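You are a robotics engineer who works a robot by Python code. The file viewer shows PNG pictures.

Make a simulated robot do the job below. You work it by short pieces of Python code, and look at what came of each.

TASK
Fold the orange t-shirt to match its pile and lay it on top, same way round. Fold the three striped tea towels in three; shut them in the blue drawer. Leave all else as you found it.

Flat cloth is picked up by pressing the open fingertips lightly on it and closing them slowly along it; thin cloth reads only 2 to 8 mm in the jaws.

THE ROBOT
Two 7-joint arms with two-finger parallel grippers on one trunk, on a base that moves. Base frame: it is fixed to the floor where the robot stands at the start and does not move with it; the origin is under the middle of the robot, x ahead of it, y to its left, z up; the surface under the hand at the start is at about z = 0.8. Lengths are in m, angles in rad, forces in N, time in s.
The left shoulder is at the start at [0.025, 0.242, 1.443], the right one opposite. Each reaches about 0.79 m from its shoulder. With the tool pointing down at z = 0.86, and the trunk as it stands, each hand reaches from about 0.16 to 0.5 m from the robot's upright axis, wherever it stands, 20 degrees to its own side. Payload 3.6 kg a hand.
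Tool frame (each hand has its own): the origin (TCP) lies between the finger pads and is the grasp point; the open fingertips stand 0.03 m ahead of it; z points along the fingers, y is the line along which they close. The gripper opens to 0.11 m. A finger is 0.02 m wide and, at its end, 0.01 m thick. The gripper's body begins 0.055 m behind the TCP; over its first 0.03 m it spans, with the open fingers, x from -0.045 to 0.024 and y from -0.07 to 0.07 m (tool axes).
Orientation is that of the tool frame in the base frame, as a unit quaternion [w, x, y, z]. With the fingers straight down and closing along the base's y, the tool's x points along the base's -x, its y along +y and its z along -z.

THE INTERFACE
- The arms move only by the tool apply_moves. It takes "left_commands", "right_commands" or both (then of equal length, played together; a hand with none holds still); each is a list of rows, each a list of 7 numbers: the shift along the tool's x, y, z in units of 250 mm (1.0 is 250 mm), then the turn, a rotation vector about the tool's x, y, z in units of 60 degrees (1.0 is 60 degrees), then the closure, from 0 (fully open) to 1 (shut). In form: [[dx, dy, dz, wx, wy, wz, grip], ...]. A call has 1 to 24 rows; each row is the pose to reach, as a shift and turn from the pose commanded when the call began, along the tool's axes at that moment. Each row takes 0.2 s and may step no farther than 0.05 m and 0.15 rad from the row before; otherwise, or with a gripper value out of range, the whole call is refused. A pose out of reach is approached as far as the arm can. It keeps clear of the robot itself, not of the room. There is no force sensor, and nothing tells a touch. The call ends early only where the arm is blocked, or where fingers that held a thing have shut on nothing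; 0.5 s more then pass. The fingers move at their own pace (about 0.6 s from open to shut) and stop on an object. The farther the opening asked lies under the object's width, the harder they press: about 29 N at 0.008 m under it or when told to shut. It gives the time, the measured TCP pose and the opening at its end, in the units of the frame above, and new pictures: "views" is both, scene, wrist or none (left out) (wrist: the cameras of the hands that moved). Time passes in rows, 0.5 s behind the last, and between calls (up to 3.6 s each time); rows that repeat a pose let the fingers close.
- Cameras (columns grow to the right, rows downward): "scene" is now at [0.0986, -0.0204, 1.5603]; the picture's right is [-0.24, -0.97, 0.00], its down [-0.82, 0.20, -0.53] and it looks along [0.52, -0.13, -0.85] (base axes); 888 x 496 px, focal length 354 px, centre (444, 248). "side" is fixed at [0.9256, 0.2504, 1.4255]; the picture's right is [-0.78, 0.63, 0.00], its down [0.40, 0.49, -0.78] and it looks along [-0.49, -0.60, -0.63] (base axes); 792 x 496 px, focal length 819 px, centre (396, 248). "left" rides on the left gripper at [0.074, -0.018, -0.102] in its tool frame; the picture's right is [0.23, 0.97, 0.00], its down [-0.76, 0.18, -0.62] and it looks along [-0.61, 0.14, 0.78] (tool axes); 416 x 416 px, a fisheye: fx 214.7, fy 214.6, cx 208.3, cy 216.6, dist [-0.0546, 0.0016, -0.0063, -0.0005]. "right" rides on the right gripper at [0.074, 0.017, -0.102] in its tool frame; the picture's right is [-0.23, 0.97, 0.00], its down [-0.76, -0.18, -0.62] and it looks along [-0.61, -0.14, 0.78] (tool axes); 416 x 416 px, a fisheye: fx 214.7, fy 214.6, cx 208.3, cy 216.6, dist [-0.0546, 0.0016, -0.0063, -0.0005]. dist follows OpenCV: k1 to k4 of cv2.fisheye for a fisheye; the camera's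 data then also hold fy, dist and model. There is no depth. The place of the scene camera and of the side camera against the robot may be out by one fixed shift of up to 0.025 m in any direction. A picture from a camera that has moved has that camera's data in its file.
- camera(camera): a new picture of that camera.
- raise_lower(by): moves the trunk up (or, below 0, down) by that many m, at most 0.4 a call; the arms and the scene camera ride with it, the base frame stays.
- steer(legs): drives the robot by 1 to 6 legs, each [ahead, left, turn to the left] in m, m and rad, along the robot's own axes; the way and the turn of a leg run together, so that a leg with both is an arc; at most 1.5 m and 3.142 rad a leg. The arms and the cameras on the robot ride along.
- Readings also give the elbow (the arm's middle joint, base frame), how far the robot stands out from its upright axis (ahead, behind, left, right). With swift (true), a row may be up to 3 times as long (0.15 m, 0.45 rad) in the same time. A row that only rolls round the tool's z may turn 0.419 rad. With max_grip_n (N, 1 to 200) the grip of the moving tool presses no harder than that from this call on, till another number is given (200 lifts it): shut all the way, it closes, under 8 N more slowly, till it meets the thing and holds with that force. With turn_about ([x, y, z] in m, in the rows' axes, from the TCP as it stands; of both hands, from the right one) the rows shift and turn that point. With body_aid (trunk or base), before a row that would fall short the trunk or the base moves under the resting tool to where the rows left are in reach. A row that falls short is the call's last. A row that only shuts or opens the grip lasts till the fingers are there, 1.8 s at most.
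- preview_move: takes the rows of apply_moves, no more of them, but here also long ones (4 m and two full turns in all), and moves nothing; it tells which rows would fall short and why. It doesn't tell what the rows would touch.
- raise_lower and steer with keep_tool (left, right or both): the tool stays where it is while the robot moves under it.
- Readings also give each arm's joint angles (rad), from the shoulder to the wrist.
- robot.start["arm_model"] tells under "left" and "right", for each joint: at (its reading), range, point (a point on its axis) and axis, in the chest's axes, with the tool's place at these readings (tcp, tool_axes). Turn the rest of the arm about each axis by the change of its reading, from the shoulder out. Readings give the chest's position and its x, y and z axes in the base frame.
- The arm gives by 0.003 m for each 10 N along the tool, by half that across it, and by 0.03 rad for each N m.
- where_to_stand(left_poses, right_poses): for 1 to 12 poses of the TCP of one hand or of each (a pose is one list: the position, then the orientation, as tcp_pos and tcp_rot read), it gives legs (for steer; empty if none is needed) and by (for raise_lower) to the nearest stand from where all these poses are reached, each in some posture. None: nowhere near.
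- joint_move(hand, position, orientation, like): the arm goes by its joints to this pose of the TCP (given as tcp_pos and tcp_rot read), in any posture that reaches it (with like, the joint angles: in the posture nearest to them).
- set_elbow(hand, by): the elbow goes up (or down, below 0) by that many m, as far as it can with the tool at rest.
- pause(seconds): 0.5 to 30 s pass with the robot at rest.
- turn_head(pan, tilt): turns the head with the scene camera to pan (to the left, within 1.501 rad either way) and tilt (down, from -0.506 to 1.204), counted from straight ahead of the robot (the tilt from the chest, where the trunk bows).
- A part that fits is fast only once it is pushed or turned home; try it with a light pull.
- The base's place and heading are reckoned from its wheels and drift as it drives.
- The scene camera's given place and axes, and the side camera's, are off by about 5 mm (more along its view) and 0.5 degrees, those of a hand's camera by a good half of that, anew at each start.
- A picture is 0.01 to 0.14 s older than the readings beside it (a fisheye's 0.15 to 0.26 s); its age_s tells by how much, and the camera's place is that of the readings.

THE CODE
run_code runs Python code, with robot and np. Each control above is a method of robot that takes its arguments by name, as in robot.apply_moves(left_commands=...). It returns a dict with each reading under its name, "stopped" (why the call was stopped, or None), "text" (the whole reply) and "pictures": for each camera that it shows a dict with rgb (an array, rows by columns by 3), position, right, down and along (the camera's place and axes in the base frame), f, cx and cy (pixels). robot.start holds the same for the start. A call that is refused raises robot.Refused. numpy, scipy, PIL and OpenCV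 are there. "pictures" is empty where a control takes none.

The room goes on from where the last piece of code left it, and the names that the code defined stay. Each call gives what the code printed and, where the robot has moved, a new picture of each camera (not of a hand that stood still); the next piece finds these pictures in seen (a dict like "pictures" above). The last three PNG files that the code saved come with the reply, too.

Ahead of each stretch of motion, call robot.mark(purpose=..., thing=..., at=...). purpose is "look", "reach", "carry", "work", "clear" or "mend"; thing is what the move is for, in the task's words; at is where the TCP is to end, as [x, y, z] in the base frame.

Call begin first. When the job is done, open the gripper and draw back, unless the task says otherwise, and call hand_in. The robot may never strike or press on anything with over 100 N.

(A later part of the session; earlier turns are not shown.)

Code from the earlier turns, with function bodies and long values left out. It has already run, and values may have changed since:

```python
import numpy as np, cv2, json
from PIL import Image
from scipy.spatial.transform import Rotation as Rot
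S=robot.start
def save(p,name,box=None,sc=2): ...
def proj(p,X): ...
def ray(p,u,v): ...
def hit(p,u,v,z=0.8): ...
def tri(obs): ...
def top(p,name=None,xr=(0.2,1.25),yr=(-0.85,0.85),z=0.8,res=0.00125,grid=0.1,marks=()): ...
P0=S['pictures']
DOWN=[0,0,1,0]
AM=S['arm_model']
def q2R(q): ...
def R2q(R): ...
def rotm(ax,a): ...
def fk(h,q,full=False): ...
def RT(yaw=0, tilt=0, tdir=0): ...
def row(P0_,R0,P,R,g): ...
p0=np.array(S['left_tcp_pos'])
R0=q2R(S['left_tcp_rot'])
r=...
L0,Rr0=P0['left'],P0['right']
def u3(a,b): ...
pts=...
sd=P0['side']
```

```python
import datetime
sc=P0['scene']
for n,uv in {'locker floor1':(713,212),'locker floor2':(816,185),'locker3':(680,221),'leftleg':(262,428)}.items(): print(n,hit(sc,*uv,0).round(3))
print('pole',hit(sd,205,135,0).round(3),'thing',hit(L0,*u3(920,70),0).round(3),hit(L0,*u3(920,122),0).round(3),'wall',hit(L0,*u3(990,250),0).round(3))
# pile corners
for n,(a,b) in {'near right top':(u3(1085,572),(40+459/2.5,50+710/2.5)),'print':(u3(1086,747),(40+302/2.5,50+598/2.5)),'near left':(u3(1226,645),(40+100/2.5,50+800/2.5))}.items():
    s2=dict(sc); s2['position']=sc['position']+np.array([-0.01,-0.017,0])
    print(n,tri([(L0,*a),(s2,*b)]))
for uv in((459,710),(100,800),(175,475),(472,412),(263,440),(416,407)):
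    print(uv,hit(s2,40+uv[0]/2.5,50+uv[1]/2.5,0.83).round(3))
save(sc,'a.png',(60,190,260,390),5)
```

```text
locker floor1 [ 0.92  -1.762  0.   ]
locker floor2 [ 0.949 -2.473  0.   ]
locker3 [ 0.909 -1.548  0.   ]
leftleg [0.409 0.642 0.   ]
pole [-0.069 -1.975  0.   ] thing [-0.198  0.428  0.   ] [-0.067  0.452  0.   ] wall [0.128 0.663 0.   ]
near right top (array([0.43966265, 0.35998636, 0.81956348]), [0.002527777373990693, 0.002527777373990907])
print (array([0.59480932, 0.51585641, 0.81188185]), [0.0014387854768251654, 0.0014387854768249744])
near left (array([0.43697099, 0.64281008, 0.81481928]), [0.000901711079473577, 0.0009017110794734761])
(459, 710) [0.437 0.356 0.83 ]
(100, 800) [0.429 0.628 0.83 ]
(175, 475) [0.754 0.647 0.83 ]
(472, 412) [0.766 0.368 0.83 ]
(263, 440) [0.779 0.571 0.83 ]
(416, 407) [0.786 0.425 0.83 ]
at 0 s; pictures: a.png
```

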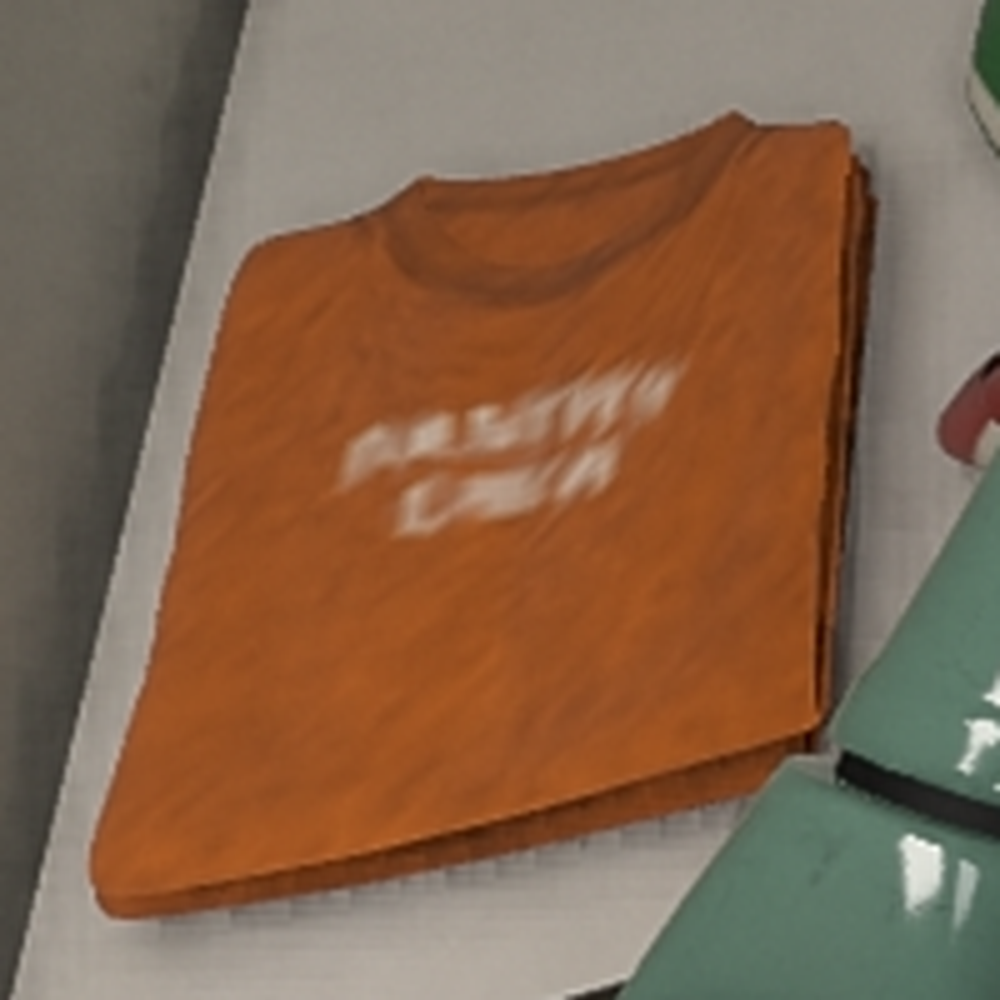

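```python
from scipy.spatial.transform import Slerp
H=('left','right')
cmd={}; last={}
def sync(r,hands=H):
    for h in hands:
        g=cmd[h][2] if h in cmd else 0.0
        cmd[h]=[np.array(r[h+'_tcp_pos'],float),q2R(r[h+'_tcp_rot']),g]
def upd(r):
    last.update({k:v for k,v in r.items() if k not in('pictures',)})
def show(r=None):
    r=r or last
    print('t',r.get('clock'),'stopped',r.get('stopped'),'base',r.get('robot x, y, heading'),'chest',r.get('chest position'),'pitch',round(float(np.degrees(np.arcsin(-r['chest axes'][0][2]))),1),'trunk',r.get('trunk travel left (down, up)'),'out',r.get('stands out'))
    for h in H:
        P=np.array(r[h+'_tcp_pos']); R=q2R(r[h+'_tcp_rot'])
        print(' ',h,P,'err mm',((P-cmd[h][0])*1000).round(1),'rot err',round(float(Rot.from_matrix(cmd[h][1].T@R).magnitude()),3),'w',r[h+'_grip_width'],'elbow',r[h+'_elbow'],'q',r[h+'_joint angles'])
sync(S); upd(S)
def G(w): return float(np.clip(1-w/0.11,0,1))
def steer(legs,**k):
    r=robot.steer(legs=legs,**k); upd(r); sync(r); show(r); 
    if r['stopped']: print(r['text'])
    return r
def trunk(by,**k):
    r=robot.raise_lower(by=by,**k); upd(r); sync(r); show(r)
    if r['stopped']: print(r['text'])
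    return r
robot.mark(purpose='reach',thing='orange t-shirt',at=[0.46,-0.13,0.9])
r=steer([[0.04,-0.33,0.062]])
print(r['text'])
```

```text
t 3.7 stopped None base [0.0471, -0.342, 0.06] chest [0.0564, -0.3388, 1.4424] pitch 0.8 trunk [-0.556, 0.207] out [0.46, 0.3, 0.3, 0.49]
  left [ 0.4624 -0.2855  1.0191] err mm [0. 0. 0.] rot err 0.0 w 0.1099 elbow [0.2199, -0.1301, 1.1739] q [0.463, -0.08, -0.628, 1.388, 1.005, -2.246, 1.457]
  right [ 0.4604 -0.7385  1.0052] err mm [0. 0. 0.] rot err 0.0 w 0.1099 elbow [0.2091, -0.599, 1.153] q [0.323, 0.033, 0.557, 1.538, 2.173, 2.279, 1.735]
clock: 3.7
left_tcp_pos: [0.4624, -0.2855, 1.0191]
left_tcp_rot: [0.003, -0.029, 1.0, 0.0]
left_grip_width: 0.1099
left_joint angles: [0.463, -0.08, -0.628, 1.388, 1.005, -2.246, 1.457]
left_elbow: [0.2199, -0.1301, 1.1739]
right_tcp_pos: [0.4604, -0.7385, 1.0052]
right_tcp_rot: [0.001, -0.029, 1.0, -0.003]
right_grip_width: 0.1099
right_joint angles: [0.323, 0.033, 0.557, 1.538, 2.173, 2.279, 1.735]
right_elbow: [0.2091, -0.599, 1.153]
trunk travel left (down, up): [-0.556, 0.207]
robot x, y, heading: [0.0471, -0.342, 0.06]
stands out: [0.46, 0.3, 0.3, 0.49]
chest position: [0.0564, -0.3388, 1.4424]
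chest axes: [[0.9983, 0.056, -0.0139], [-0.056, 0.9984, -0.0007], [0.0138, 0.0015, 0.9999]]
head pan, tilt: [-0.243, 1.011]
at 4 s; pictures: scene, right, left, side
```

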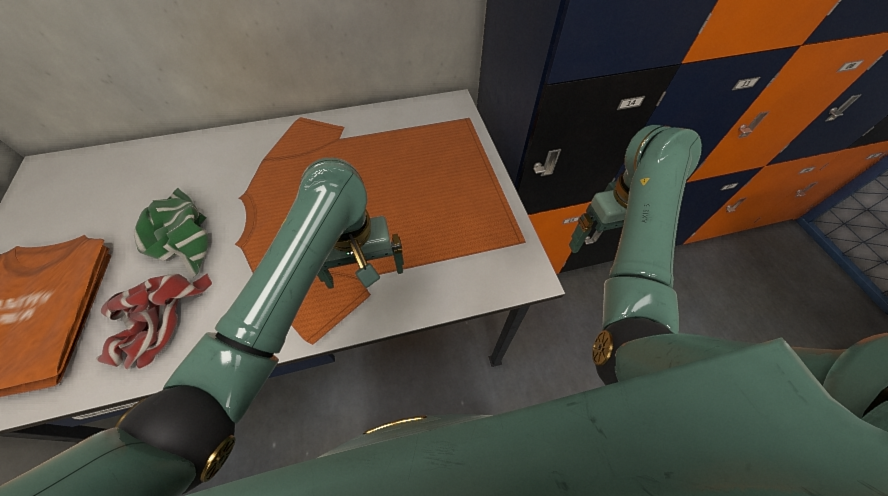

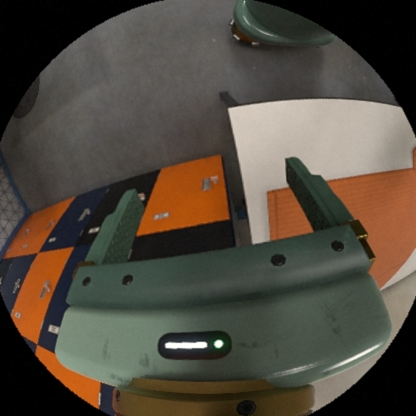

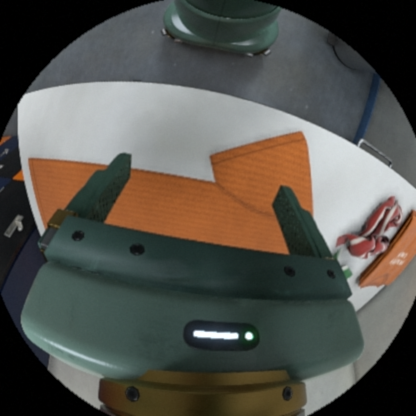

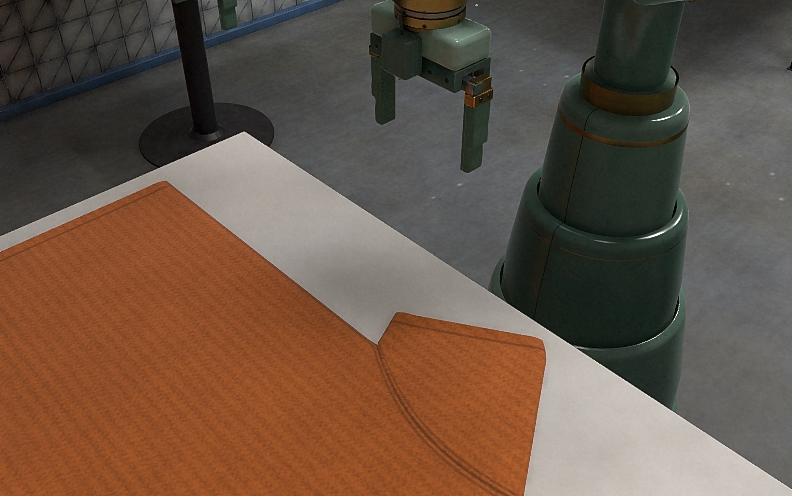

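```python
P1=dict(seen)
save(P1['scene'],'a.png',(70,160,270,390),5)
top(P1['scene'],'b.png')
top(P1['left'],'c.png')
```

```text
at 4 s; pictures: a.png, b.png, c.png
```

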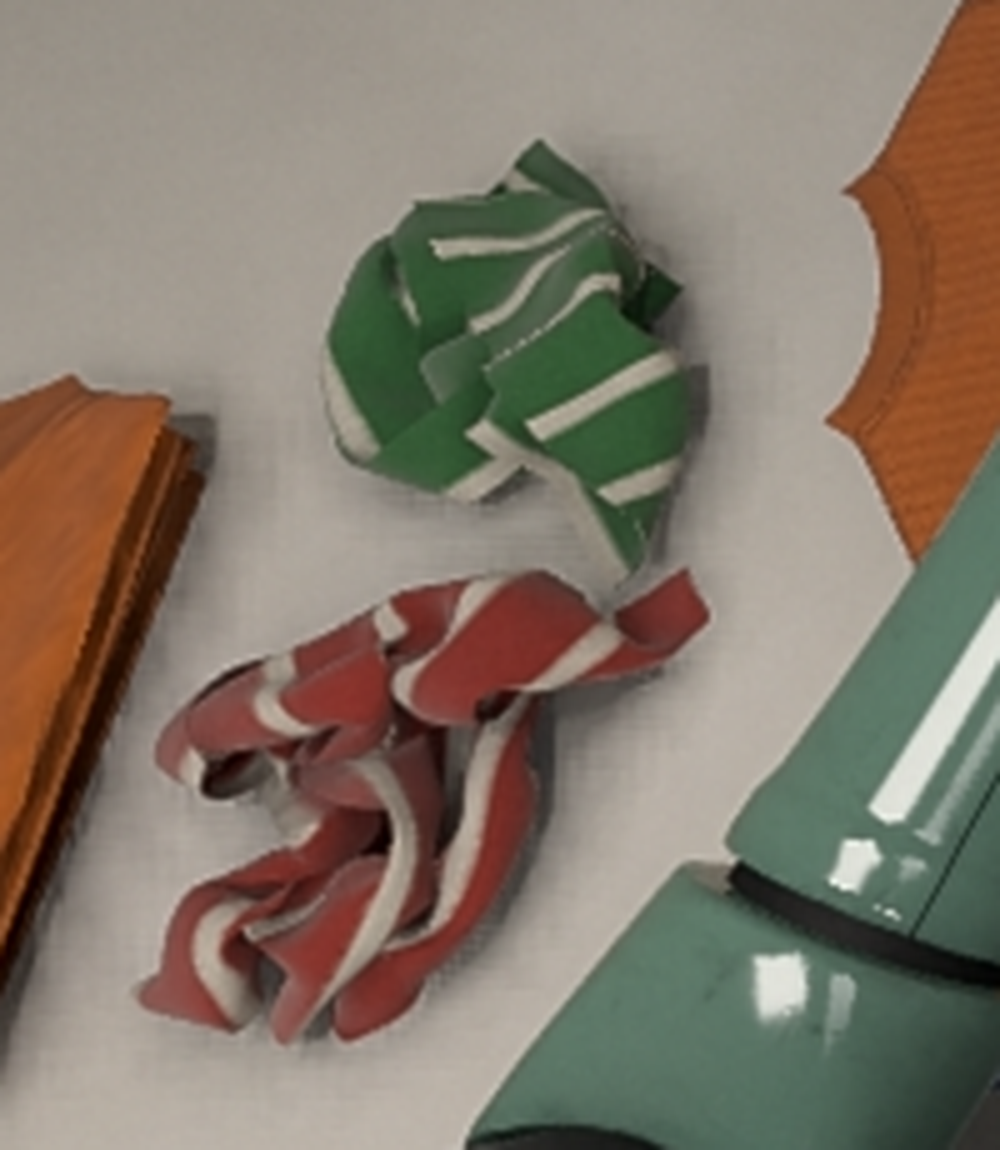

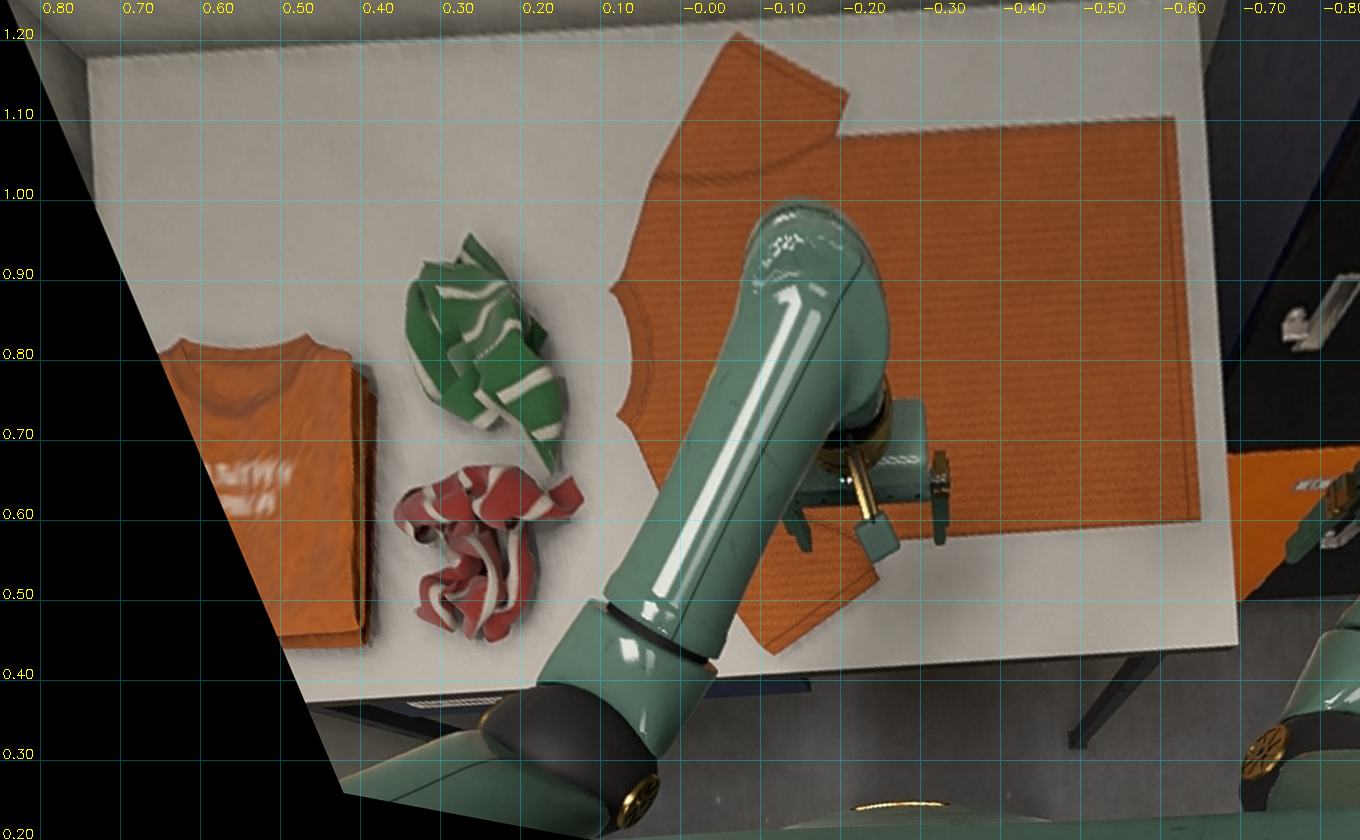

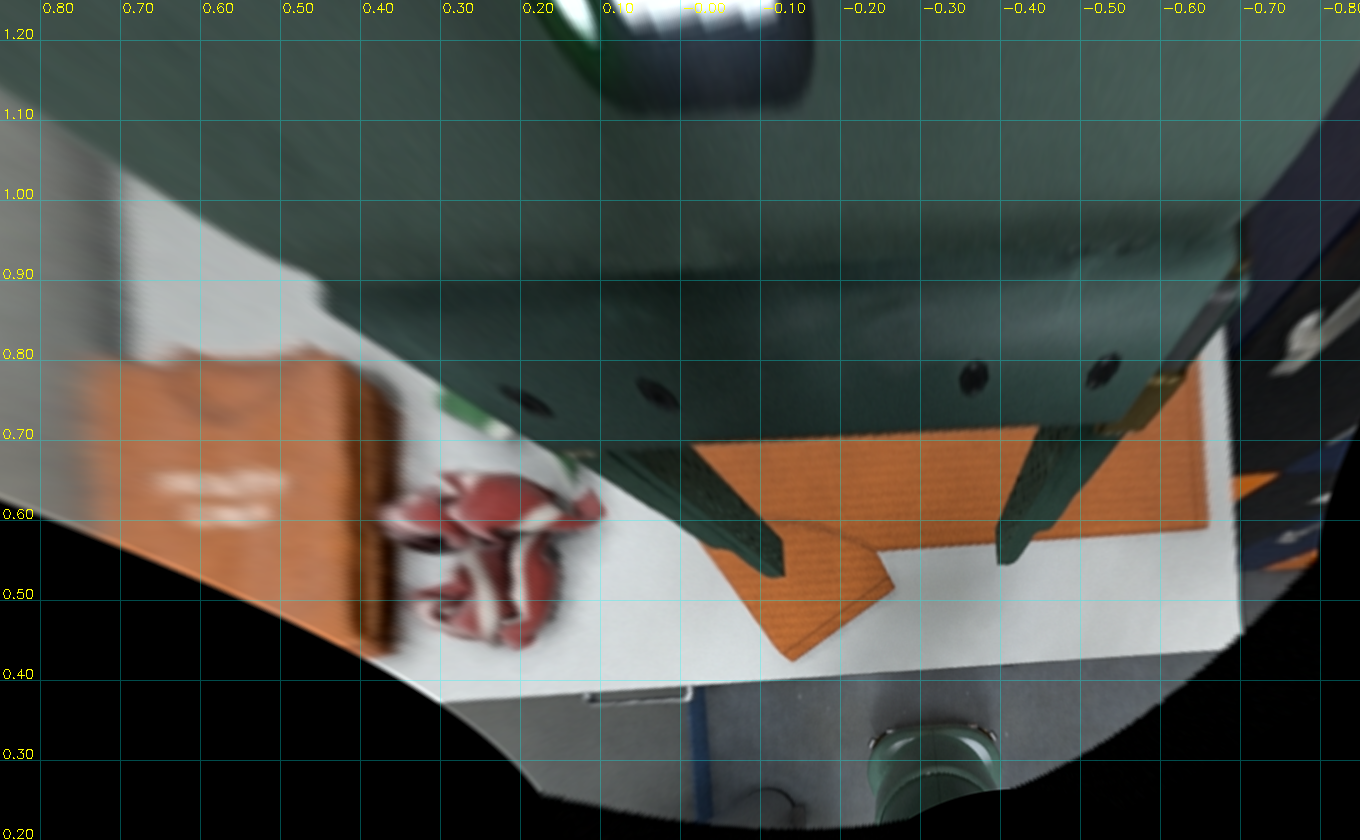

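```python
def zoom(p,pts,name,r=16,sc=8,cols=5):
    tiles=[]
    im=p['rgb']
    for (u,v) in pts:
        M=np.array([[1/sc,0,u-r],[0,1/sc,v-r]],np.float32)
        t=cv2.warpAffine(np.ascontiguousarray(im),M,(2*r*sc,2*r*sc),flags=cv2.INTER_CUBIC|cv2.WARP_INVERSE_MAP)
        cv2.drawMarker(t,(r*sc,r*sc),(0,255,255),cv2.MARKER_CROSS,14,1); cv2.putText(t,'%.1f,%.1f'%(u,v),(3,14),0,0.5,(255,255,0),1); t[0]=0;t[:,0]=0
        tiles.append(t)
    while len(tiles)%cols: tiles.append(np.zeros_like(tiles[0]))
    Image.fromarray(np.vstack([np.hstack(tiles[i:i+cols]) for i in range(0,len(tiles),cols)])).save(name)
def tips(h,r=None,w=None):
    r=r or last; P=np.array(r[h+'_tcp_pos']); R=q2R(r[h+'_tcp_rot']); w=r[h+'_grip_width'] if w is None else w
    return [P+R@np.array([0,s*(w/2+0.005),0.03]) for s in(1,-1)]
sc1=P1['scene']
feat={'tip':[0.425,-0.14,0.798],'sl2':[0.516,-0.267,0.798],'hem':[0.592,-0.66,0.798],'tc':[0.442,-0.707,0.798]}
X=list(feat.values())+tips('left')+tips('right')
zoom(sc1,proj(sc1,X),'a.png',cols=4)
zoom(P1['left'],proj(P1['left'],X[:6]),'b.png',cols=4)
zoom(P1['right'],proj(P1['right'],X[:4]+X[6:]),'c.png',cols=4)
```

```text
at 4 s; pictures: a.png, b.png, c.png
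```

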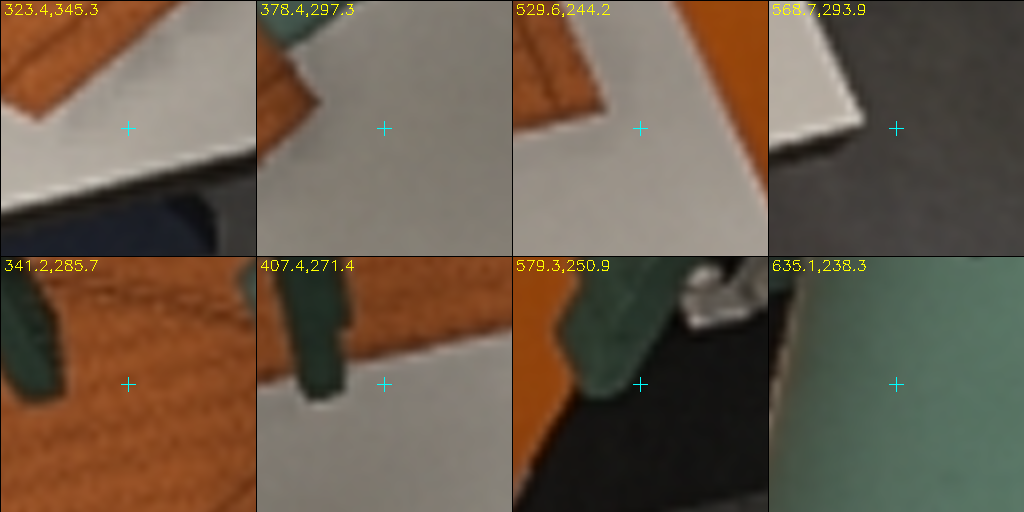

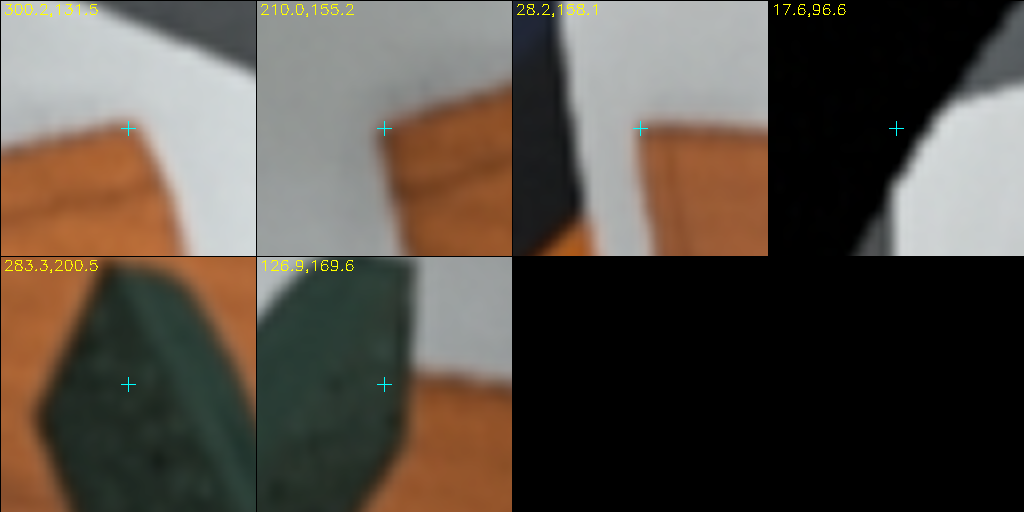

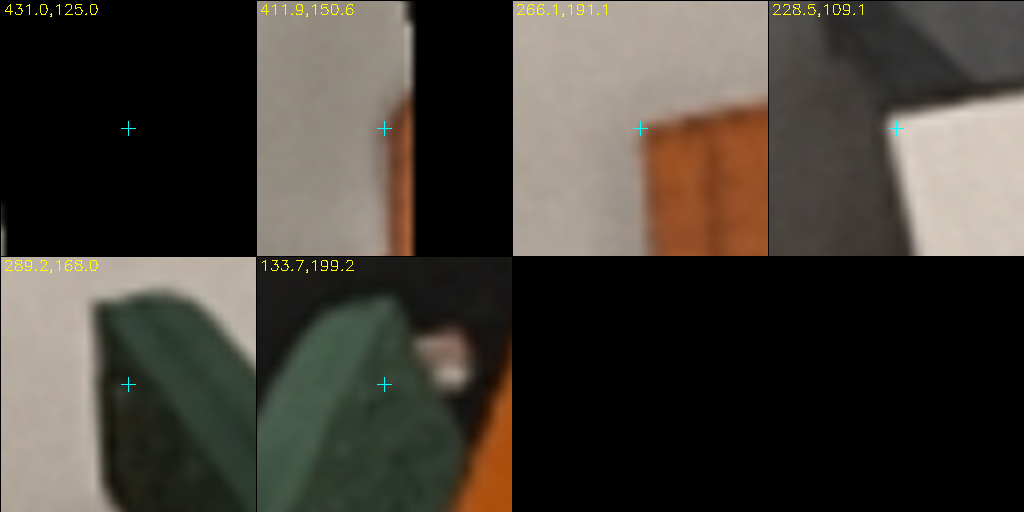

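```python
from scipy.optimize import least_squares
obsS=[(sc1,X[0],(312.2,344.3)),(sc1,X[1],(370.3,294.0)),(sc1,X[2],(525.4,242.1)),(sc1,[0.440,-0.708,0.798],(564.8,293.3)),(sc1,X[4],(330.2,285.2)),(sc1,X[5],(399.4,271.4)),(sc1,X[6],(573.8,249.9)),
 (sc,[0.4223,-0.130,0.798],(449.3,296.3)),(sc,[0.5145,-0.258,0.798],(490.3,251.3)),(sc,[0.595,0.516,0.815],(160.8,289.2))]
def corr(p,x):
    q=dict(p); B=np.stack([p['right'],p['down'],p['along']],1)
    B2=B@Rot.from_rotvec(x[3:6]).as_matrix()
    q['position']=p['position']+B@x[:3]; q['right'],q['down'],q['along']=B2.T
    return q
def res(x): return np.r_[np.concatenate([proj(corr(p,x),X_)-np.array(uv) for p,X_,uv in obsS]),x[:3]/0.02,x[3:]/0.007]
o=least_squares(res,np.zeros(6)); XC=o.x; print(XC.round(4),res(XC).round(1))
print('shift in base',corr(sc1,XC)['position']-sc1['position'])
def SC(p): return corr(p,XC)
top(SC(sc1),'a.png',z=0.799)
```

```text
[ 0.0211 -0.0031  0.0098 -0.0089 -0.0073 -0.0006] [ 2.9 -0.   0.9  1.9 -0.5  0.2 -0.3  0.1  0.4 -0.5 -1.6 -1.2 -0.6 -0.4
  0.5  0.6  0.5  0.9 -1.8 -0.8  1.1 -0.2  0.5 -1.3 -1.  -0.1]
shift in base [ 0.00377144 -0.02217067 -0.00666875]
at 4 s; pictures: a.png
```

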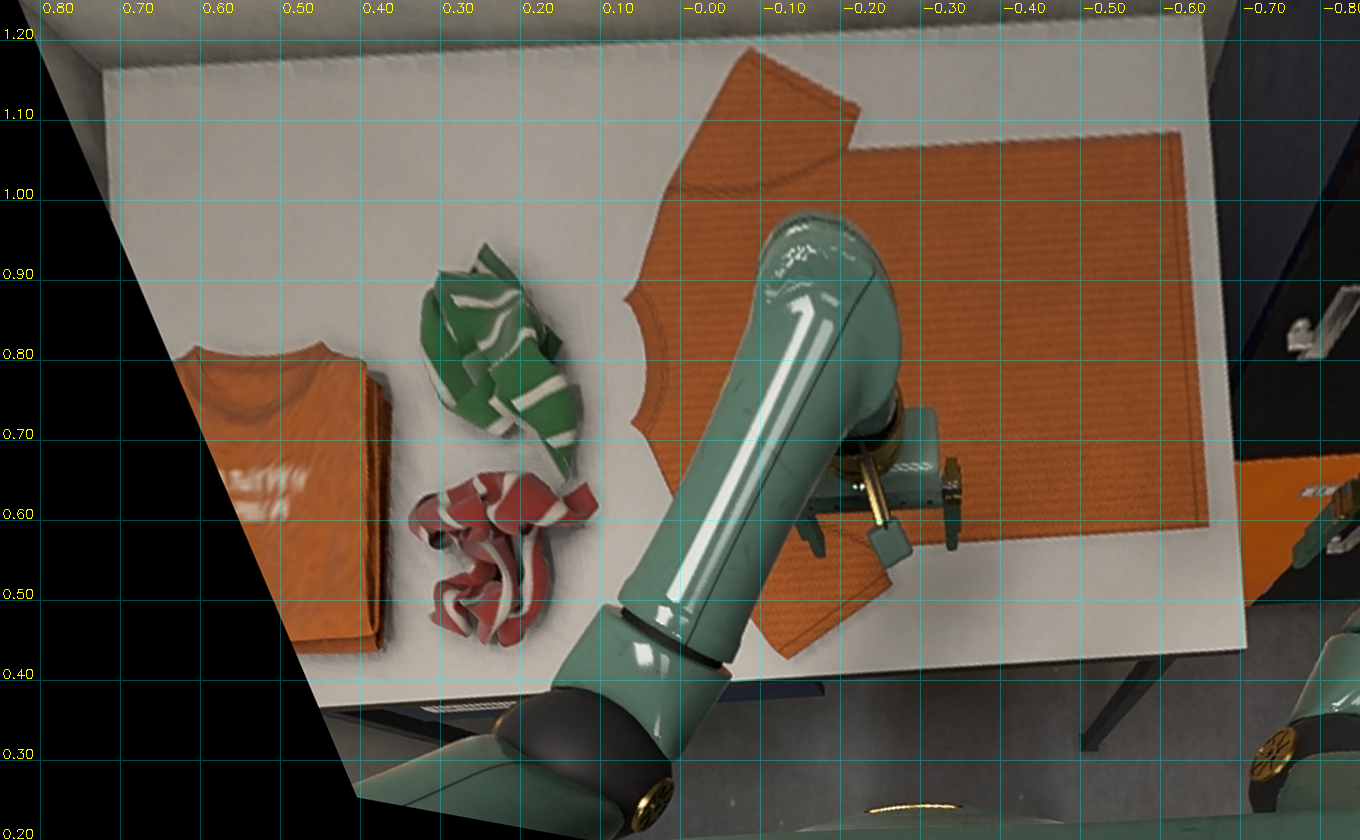

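```python
TA=np.radians(3.7); TO=np.array([0.394,0.0]); ZT=0.798
def T(u,v,z=0.0): return np.array([TO[0]+u*np.cos(TA)-v*np.sin(TA),TO[1]+u*np.sin(TA)+v*np.cos(TA),ZT+z])
def Ti(P):
    d=np.asarray(P)[:2]-TO; return np.array([d[0]*np.cos(TA)+d[1]*np.sin(TA),-d[0]*np.sin(TA)+d[1]*np.cos(TA),(P[2]-ZT) if len(P)>2 else 0])
def RW(yaw=0,tilt=0,tdir=0): return RT(yaw+np.degrees(TA),tilt,tdir+np.degrees(TA))
def ttop(p,name=None,ur=(-0.1,0.85),vr=(-0.8,0.75),z=0.001,res=0.00125,grid=0.1,marks=()):
    us=np.arange(ur[1],ur[0],-res); vs=np.arange(vr[1],vr[0],-res)
    U,V=np.meshgrid(us,vs,indexing='ij')
    Xw=np.stack([TO[0]+U*np.cos(TA)-V*np.sin(TA),TO[1]+U*np.sin(TA)+V*np.cos(TA),np.full_like(U,ZT+z)],-1)
    uv=proj(p,Xw).astype(np.float32)
    im=cv2.remap(np.ascontiguousarray(p['rgb']),uv[...,0],uv[...,1],cv2.INTER_CUBIC); raw=im.copy()
    if grid:
        ov=im.copy(); gu=np.arange(np.ceil(ur[0]/grid-1e-6)*grid,ur[1],grid); gv=np.arange(np.ceil(vr[0]/grid-1e-6)*grid,vr[1],grid)
        for x in gu: r=int(round((ur[1]-x)/res)); cv2.line(ov,(0,r),(im.shape[1],r),(0,255,255),1)
        for y in gv: c=int(round((vr[1]-y)/res)); cv2.line(ov,(c,0),(c,im.shape[0]),(0,255,255),1)
        im=cv2.addWeighted(ov,0.3,im,0.7,0)
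        for x in gu: r=int(round((ur[1]-x)/res)); cv2.putText(im,'%.2f'%x,(2,r-2),0,0.45,(255,255,0),1)
        for y in gv: c=int(round((vr[1]-y)/res)); cv2.putText(im,'%.2f'%y,(c+2,12),0,0.45,(255,255,0),1)
    for m in marks: cv2.circle(im,(int((vr[1]-m[1])/res),int((ur[1]-m[0])/res)),4,(255,0,255),-1)
    if name: Image.fromarray(im).save(name)
    return im
r=trunk(-0.33,keep_tool='both')
```

```text
t 5.0 stopped None base [0.0472, -0.3421, 0.06] chest [0.0601, -0.3399, 1.4037] pitch 1.3 trunk [-0.518, 0.245] out [0.46, 0.3, 0.3, 0.49]
  left [ 0.4628 -0.2866  1.0196] err mm [0. 0. 0.] rot err 0.0 w 0.1099 elbow [0.2199, -0.1449, 1.1348] q [0.456, -0.134, -0.552, 1.497, 1.107, -2.499, 1.583]
  right [ 0.4604 -0.7399  1.0052] err mm [0. 0. 0.] rot err 0.0 w 0.1099 elbow [0.2078, -0.6211, 1.115] q [0.309, 0.112, 0.471, 1.649, 2.08, 2.545, 1.623]
at 5 s; pictures: scene, side
```

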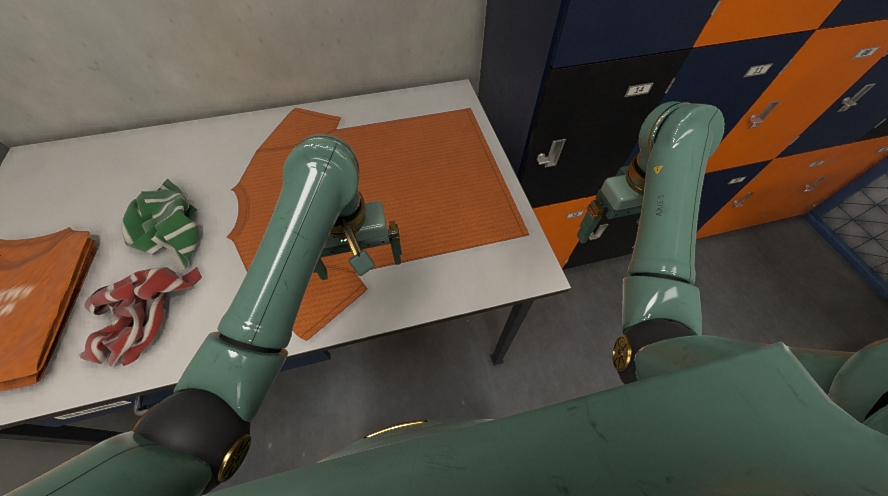

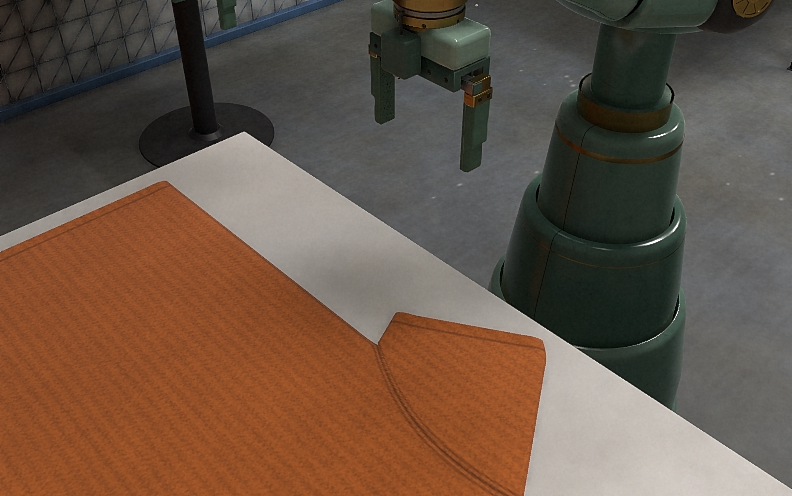

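```python
print(last['text'][:400])
ax0=np.array(last['robot x, y, heading'][:2])
for u,v in((596,35),(672,35),(580,90),(685,135),(640,28),(555,8),(720,28),(765,10)):
    w=ray(sd,u,v); c=sd['position']; t=-((c[:2]-ax0)@w[:2])/(w[:2]@w[:2]); X_=c+t*w; print((u,v),X_.round(3),np.hypot(*(X_[:2]-ax0)).round(3))
def chest(r=None):
    r=r or last; return np.array(r['chest position']),np.array(r['chest axes']).T
def ik(h,P,R,q0,ch=None,iters=60,margin=0.05,null=0.0):
    c,C=ch or chest(); Pt=C.T@(P-c); Rt=C.T@R; q=np.array(q0,float); lim=np.array(AM[h]['range']); mid=lim.mean(1); half=(lim[:,1]-lim[:,0])/2
    for i in range(iters):
        p,Rr,pts,axs=fk(h,q,True)
        e=np.r_[Pt-p,0.3*Rot.from_matrix(Rt@Rr.T).as_rotvec()]
        if np.linalg.norm(e)<2e-4 and i>3: break
        J=np.vstack([np.cross(axs,p-pts).T,0.3*axs.T])
        s=(q-mid)/half; W=1/(1+4*s**8); Jw=J*W
        Ji=(W[:,None]*J.T)@np.linalg.inv(Jw@J.T+1e-4*np.eye(6))
        dq=Ji@e
        if null and i<iters//2: dq+=(np.eye(7)-Ji@J)@(-null*s**7)
        m=np.abs(dq).max()
        if m>0.25: dq*=0.25/m
        q=np.clip(q+dq,lim[:,0]+margin,lim[:,1]-margin)
    p,Rr,pts,axs=fk(h,q,True)
    return q,float(np.linalg.norm(Pt-p)),float(Rot.from_matrix(Rt@Rr.T).magnitude()),(C@pts.T).T+c
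def interp(start,keys):
    # keys: (P,R,g,n); None keeps the value
    out=[]; P,R,g=start
    for k in keys:
        P2=P if k[0] is None else np.asarray(k[0],float); R2=R if k[1] is None else k[1]; g2=g if k[2] is None else k[2]; n=k[3]
        rv=Rot.from_matrix(R.T@R2).as_rotvec()
        for i in range(1,n+1):
            s=i/n; out.append((P+(P2-P)*s,R@Rot.from_rotvec(rv*s).as_matrix(),g+(g2-g)*s))
        P,R,g=P2,R2,g2
    return out
def smooth(start,path,it=1):
    path=[tuple(start)]+list(path)
    for _ in range(it):
        new=[path[0]]
        for i in range(1,len(path)-1):
            new.append(((path[i-1][0]+2*path[i][0]+path[i+1][0])/4,Rot.from_matrix([path[i-1][1],path[i][1],path[i+1][1]]).mean([1,2,1]).as_matrix(),path[i][2]))
        path=new+[path[-1]]
    return path[1:]
def rows_of(h,path): return [row(cmd[h][0],cmd[h][1],P,R,float(np.clip(g,0,1))) for P,R,g in path]
def steps(h,path):
    pp=[cmd[h]]+list(path)
    return max(np.linalg.norm(a[0]-b[0]) for a,b in zip(pp,pp[1:])),max(Rot.from_matrix(a[1].T@b[1]).magnitude() for a,b in zip(pp,pp[1:]))
def prev(L=None,R=None):
    k={}
    n=max(len(L or []),len(R or [])); 
    idx=list(range(n)) if n<=24 else sorted(set(np.linspace(0,n-1,24).round().astype(int)))
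    for h,p in(('left',L),('right',R)):
        if p:
            p=list(p)+[p[-1]]*(n-len(p)); k[h+'_commands']=rows_of(h,[p[i] for i in idx]); print(h,n,'steps',np.round(steps(h,p),3))
    r=robot.preview_move(**k); print(r['text']); return 'every row is in reach' in r['text']
def play(L=None,R=None,quiet=False,**kw):
    n=max(len(L or []),len(R or [])); ps={h:list(p)+[p[-1]]*(n-len(p)) for h,p in(('left',L),('right',R)) if p}
    for h,p in ps.items():
        a,b=steps(h,p); lim=(0.15,0.45) if kw.get('swift') else (0.05,0.15)
        assert a<=lim[0] and (b<=lim[1] or kw.get('roll')),(h,a,b)
    kw.pop('roll',None)
    nch=int(np.ceil(n/24)); cuts=np.linspace(0,n,nch+1).round().astype(int)
    for a,b in zip(cuts,cuts[1:]):
        r=robot.apply_moves(**{h+'_commands':rows_of(h,p[a:b]) for h,p in ps.items()},**kw); upd(r)
        for h,p in ps.items(): cmd[h]=list(p[b-1])
        bad=[h for h in ps if np.linalg.norm(np.array(r[h+'_tcp_pos'])-cmd[h][0])>0.012]
        if r['stopped'] or bad:
            show(r); print('!!',r['text'][:700]); sync(r,list(ps)); return False
    if not quiet: show(r)
    return True
def sim(h,path,ch=None,q0=None,every=1,pr=True):
    q=np.array(last[h+'_joint angles'] if q0 is None else q0); out=[]
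    for i,(P,R,g) in enumerate(path):
        q,e,er,pts=ik(h,P,R,q,ch,null=0.1,iters=30); out.append((q,e,er,pts))
        if pr and (i%every==0 or i==len(path)-1): print(h,i,q.round(2),'err',round(e,3),round(er,2),'elbow',Ti(pts[3]).round(2))
    return out
```

```text
clock: 5.0
left_tcp_pos: [0.4628, -0.2866, 1.0196]
left_tcp_rot: [0.003, -0.029, 1.0, 0.0]
left_grip_width: 0.1099
left_joint angles: [0.456, -0.134, -0.552, 1.497, 1.107, -2.499, 1.583]
left_elbow: [0.2199, -0.1449, 1.1348]
left hand out of reach, approached as far as the arm can: row 1
right_tcp_pos: [0.4604, -0.7399, 1.0052]
right_tcp_rot: [0.001, -0.029, 1.0, -0.003]
right_grip_width: 0.1099
r
(596, 35) [ 0.072 -0.376  0.959] 0.042
(672, 35) [ 0.02  -0.296  0.972] 0.054
(580, 90) [ 0.078 -0.383  0.876] 0.051
(685, 135) [-0.001 -0.254  0.834] 0.1
(640, 28) [ 0.04  -0.332  0.975] 0.012
(555, 8) [ 0.11  -0.419  0.992] 0.1
(720, 28) [-0.004 -0.246  0.992] 0.109
(765, 10) [-0.019 -0.204  1.025] 0.154
at 5 s; pictures: none, as the robot has not moved
```

```python
TR=[(1.4426,0.0085,0.8),(1.4037,0.013,1.3)]
def logtr():
    b=np.array(last['robot x, y, heading']); c,C=chest(); d=c[:2]-b[:2]
    TR.append((c[2],float(d@[np.cos(b[2]),np.sin(b[2])]),float(np.degrees(np.arcsin(-C[2,0]))))); print('TR',np.round(TR[-1],3))
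r=trunk(-0.12); logtr()
```

```text
t 7.0 stopped None base [0.0472, -0.3421, 0.06] chest [0.078, -0.3387, 1.2841] pitch 4.3 trunk [-0.398, 0.365] out [0.46, 0.3, 0.3, 0.49]
  left [ 0.4626 -0.2867  0.9003] err mm [0. 0. 0.] rot err 0.0 w 0.1099 elbow [0.2199, -0.1512, 1.006] q [0.44, -0.154, -0.534, 1.578, 1.107, -2.578, 1.62]
  right [ 0.4604 -0.7393  0.8859] err mm [0. 0. 0.] rot err 0.0 w 0.1099 elbow [0.28, -0.5161, 1.026] q [0.609, -0.244, 0.946, 1.726, 1.714, 2.299, 1.299]
TR [1.284 0.031 4.261]
at 7 s; pictures: scene, right, left, side
```

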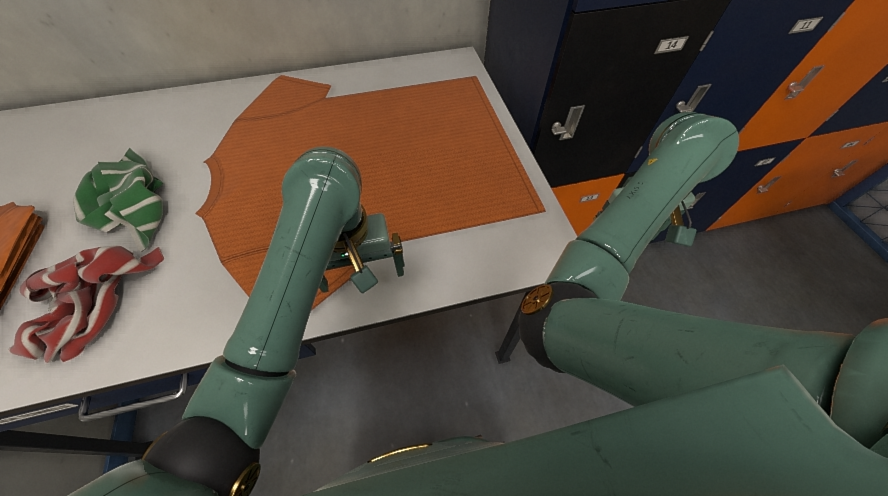

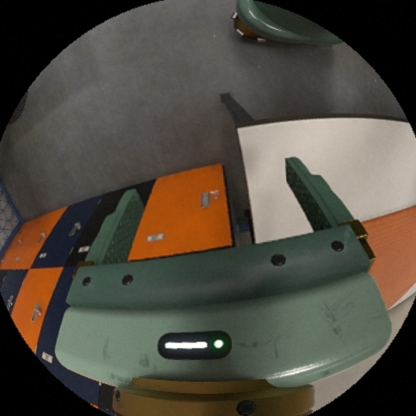

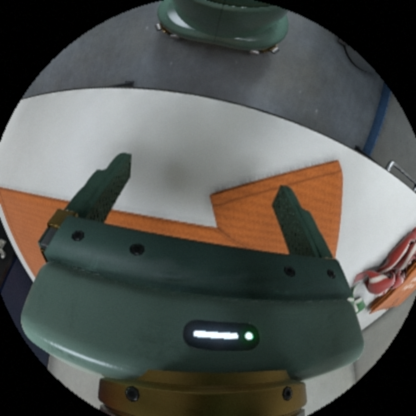

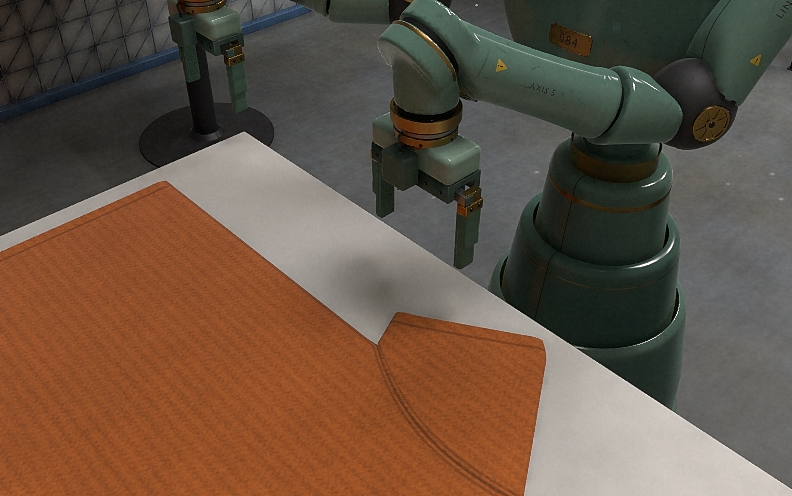

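```python
def chmodel(ub,vb,z,head=0.0):
    p=np.radians(87*(1.65-z)**3); x=0.003+0.37*np.sin(p); a=TA+np.radians(head)
    c=T(ub,vb); c=np.array([c[0]+x*np.cos(a),c[1]+x*np.sin(a),z])
    return c,rotm([0,0,1],a)@rotm([0,1,0],p)
def tipP(pt,R): return np.asarray(pt)-0.03*R[:,2]
def TP(u,v,z,yaw=0,tilt=0,tdir=0):
    R=RW(yaw,tilt,tdir); return tipP(T(u,v,z),R),R
def arc(u0,u1,v0,v1,z0,z1,hgt,t0,t1,n,g=1.0,yaw0=0,yaw1=0,tdir=0):
    out=[]
    for i in range(1,n+1):
        a=np.pi*i/n; s=(1-np.cos(a))/2; k=i/n
        out.append((*TP(u0+(u1-u0)*s,v0+(v1-v0)*s,z0+(z1-z0)*s+hgt*np.sin(a),yaw0+(yaw1-yaw0)*k,t0+(t1-t0)*k,tdir),g))
    return out
print(Ti(np.array(last['robot x, y, heading'][:2])))
for z in(1.18,1.10):
    ch=chmodel(-0.27,-0.364,z); print(z,Ti(ch[0]))
    Lp=[(*TP(0.05,-0.152,0,0,15),0)]+arc(0.05,0.48,-0.152,-0.152,0,0.012,0.14,15,35,16)
    Rp=[(*TP(0.17,-0.64,0,0,15),0)]+arc(0.17,0.36,-0.64,-0.64,0,0.012,0.07,15,25,16)
    sim('left',Lp,ch,every=4); sim('right',Rp,ch,every=4)
```

```text
[-0.36815364 -0.31900713  0.        ]
1.18 [-0.20891132 -0.364       0.382     ]
left 0 [-0.04  0.47 -0.38  2.46  1.13 -2.39  1.53] err 0.007 0.02 elbow [-0.22  0.01  0.1 ]
left 4 [ 0.9   0.96 -1.    2.46  1.61 -2.19  2.07] err 0.017 0.06 elbow [-0.04  0.12  0.24]
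left 8 [ 1.14  0.77 -0.96  2.04  1.58 -2.07  1.7 ] err 0.0 0.0 elbow [0.02 0.08 0.26]
left 12 [ 1.19  0.47 -0.9   1.36  1.19 -1.67  1.14] err 0.0 0.0 elbow [ 0.07 -0.    0.25]
left 16 [ 1.18  0.27 -0.96  0.8   0.92 -1.1   0.79] err 0.0 0.0 elbow [ 0.08 -0.06  0.23]
right 0 [ 0.28 -0.24  0.28  2.11  2.    2.45  1.81] err 0.0 0.0 elbow [-0.12 -0.54  0.08]
right 4 [ 0.44 -0.27  0.31  2.12  1.75  2.66  1.58] err 0.0 0.0 elbow [-0.08 -0.53  0.1 ]
right 8 [ 0.62 -0.21  0.29  1.92  1.86  2.55  1.75] err 0.0 0.0 elbow [-0.03 -0.55  0.12]
right 12 [ 0.72 -0.15  0.27  1.63  2.18  2.19  2.09] err 0.0 0.0 elbow [ 0.   -0.57  0.13]
right 16 [ 0.73 -0.18  0.34  1.45  2.35  1.84  2.25] err 0.0 0.0 elbow [ 0.   -0.56  0.13]
1.1 [-0.17451805 -0.364       0.302     ]
left 0 [ 0.46  0.91 -0.7   2.46  1.72 -2.59  2.32] err 0.091 0.33 elbow [-0.09  0.11  0.1 ]
left 4 [ 1.56  1.08 -1.24  2.46  1.99 -2.14  2.28] err 0.062 0.23 elbow [0.01 0.14 0.26]
left 8 [ 1.71  0.91 -1.27  2.17  1.89 -2.01  1.87] err 0.0 0.0 elbow [0.06 0.11 0.28]
left 12 [ 1.57  0.65 -1.19  1.58  1.51 -1.74  1.39] err 0.0 0.0 elbow [0.1  0.05 0.24]
left 16 [ 1.41  0.51 -1.2   1.25  1.16 -1.34  1.13] err 0.0 0.0 elbow [0.11 0.01 0.19]
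right 0 [ 0.68 -0.35  0.54  2.4   1.08  2.81  0.87] err 0.114 0.34 elbow [-0.01 -0.51  0.04]
right 4 [ 0.94 -0.35  0.61  2.4   0.84  2.81  0.72] err 0.148 0.42 elbow [ 0.05 -0.51  0.08]
right 8 [ 1.01 -0.35  0.57  2.14  1.03  2.81  0.97] err 0.101 0.26 elbow [ 0.07 -0.51  0.1 ]
right 12 [ 0.94 -0.3   0.38  1.86  1.61  2.65  1.55] err 0.0 0.0 elbow [ 0.06 -0.52  0.08]
right 16 [ 0.83 -0.16  0.27  1.74  2.09  2.31  2.  ] err 0.0 0.0 elbow [ 0.04 -0.56  0.05]
at 7 s; pictures: none, as the robot has not moved
```

```python
robot.mark(purpose='reach',thing='orange t-shirt',at=list(T(0.055,-0.152,0.03)))
r=steer([[0.075,-0.02,0.0]])
Lp=interp(cmd['left'],[(*TP(0.055,-0.152,0.05,0,20),G(0.04),7)])
Rp=interp(cmd['right'],[(*TP(0.17,-0.64,0.05,0,20),G(0.045),7)])
sim('left',Lp,every=7); sim('right',Rp,every=7)
if prev(Lp,Rp): play(Lp,Rp)
```

```text
t 9.3 stopped None base [0.1273, -0.3576, 0.054] chest [0.1547, -0.3546, 1.2843] pitch 4.2 trunk [-0.398, 0.365] out [0.46, 0.33, 0.3, 0.49]
  left [ 0.5394 -0.3028  0.8998] err mm [0. 0. 0.] rot err 0.0 w 0.1099 elbow [0.308, -0.149, 1.0082] q [0.48, -0.091, -0.609, 1.576, 1.194, -2.553, 1.688]
  right [ 0.5372 -0.7555  0.8857] err mm [0. 0. 0.] rot err 0.0 w 0.1099 elbow [0.357, -0.533, 1.0259] q [0.607, -0.244, 0.944, 1.723, 1.717, 2.297, 1.302]
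left 0 [ 0.44  0.02 -0.66  1.7   1.2  -2.5   1.7 ] err 0.0 0.0 elbow [-0.11 -0.11  0.2 ]
left 6 [ 0.12  0.62 -0.71  2.21  0.83 -1.91  1.5 ] err 0.0 0.0 elbow [-0.21  0.07  0.22]
right 0 [ 0.54 -0.25  0.86  1.75  1.82  2.3   1.39] err 0.0 0.0 elbow [-0.09 -0.53  0.22]
right 6 [ 0.26 -0.22  0.38  1.83  2.38  1.94  2.09] err 0.0 0.0 elbow [-0.16 -0.52  0.19]
left 7 steps [0.026 0.049]
right 7 steps [0.02  0.049]
every row is in reach
t 12.5 stopped None base [0.1273, -0.3576, 0.054] chest [0.1559, -0.3545, 1.2841] pitch 4.3 trunk [-0.398, 0.365] out [0.47, 0.33, 0.46, 0.36]
  left [ 0.4487 -0.1488  0.8761] err mm [ 0.2 -0.  -0.1] rot err 0.007 w 0.0396 elbow [0.1709, 0.037, 1.007] q [0.052, 0.55, -0.625, 2.217, 0.812, -1.943, 1.429]
  right [ 0.5948 -0.6279  0.8753] err mm [ 0.1  0.5 -0.9] rot err 0.003 w 0.0452 elbow [0.2599, -0.5609, 0.9788] q [0.22, -0.12, 0.286, 1.831, 2.449, 1.958, 2.185]
at 13 s; pictures: scene, right, left, side
```

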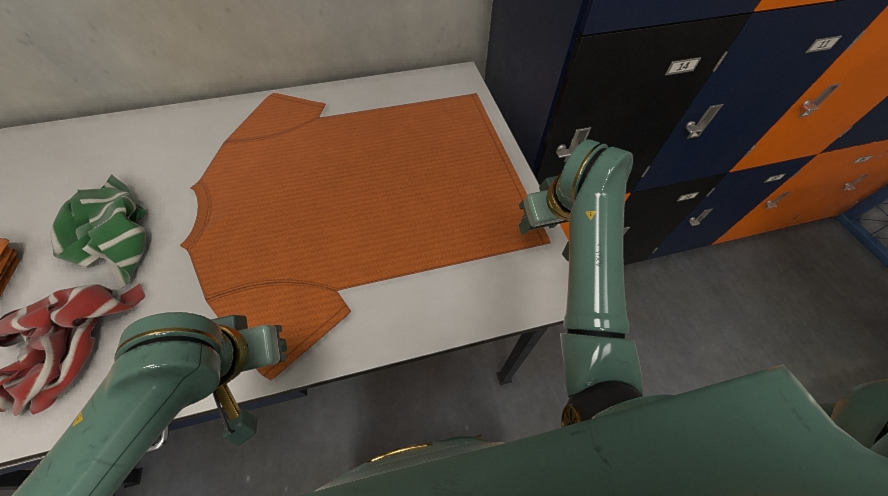

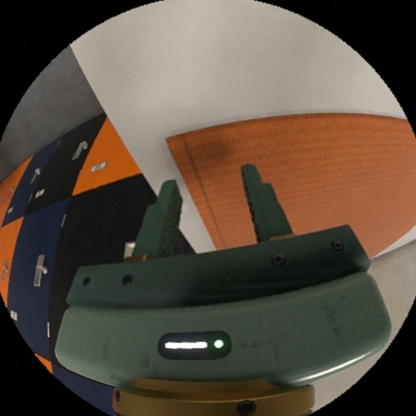

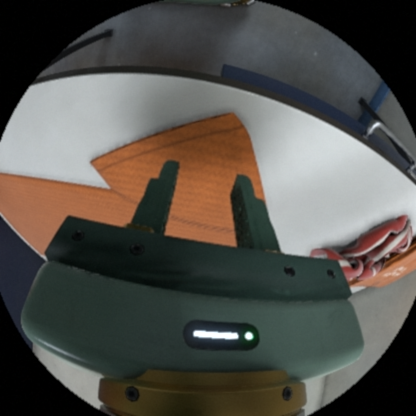

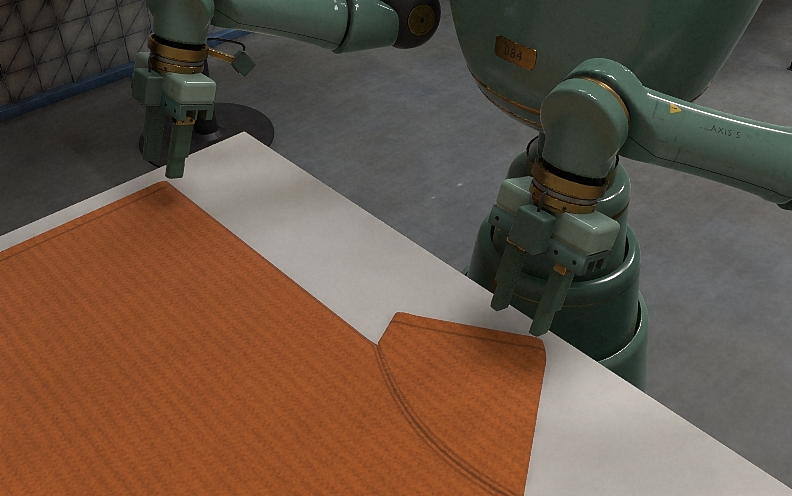

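```python
P2=dict(seen)
a=ttop(P2['left'],None,(-0.05,0.25),(-0.3,0.0),res=0.0005,grid=0.05,marks=[(0.055,-0.127),(0.055,-0.177)])
b=ttop(P2['right'],None,(0.05,0.35),(-0.8,-0.5),res=0.0005,grid=0.05,marks=[(0.17,-0.6675),(0.17,-0.6125)])
Image.fromarray(np.hstack([a,b])).save('a.png')
ttop(SC(P2['scene']),'b.png')
r=trunk(-0.10,keep_tool='both'); logtr()
```

```text
t 14.3 stopped None base [0.1273, -0.3576, 0.054] chest [0.178, -0.3537, 1.2002] pitch 7.8 trunk [-0.314, 0.449] out [0.47, 0.33, 0.43, 0.35]
  left [ 0.4492 -0.1489  0.8766] err mm [0. 0. 0.] rot err 0.0 w 0.0396 elbow [0.197, 0.011, 0.9089] q [0.115, 0.442, -0.492, 2.485, 1.199, -2.529, 1.709]
  right [ 0.5956 -0.6283  0.8756] err mm [0. 0. 0.] rot err 0.0 w 0.0452 elbow [0.29, -0.613, 0.8952] q [0.297, 0.063, 0.152, 2.087, 2.283, 2.463, 2.068]
TR [1.2   0.051 7.816]
at 14 s; pictures: scene, side, a.png, b.png
```

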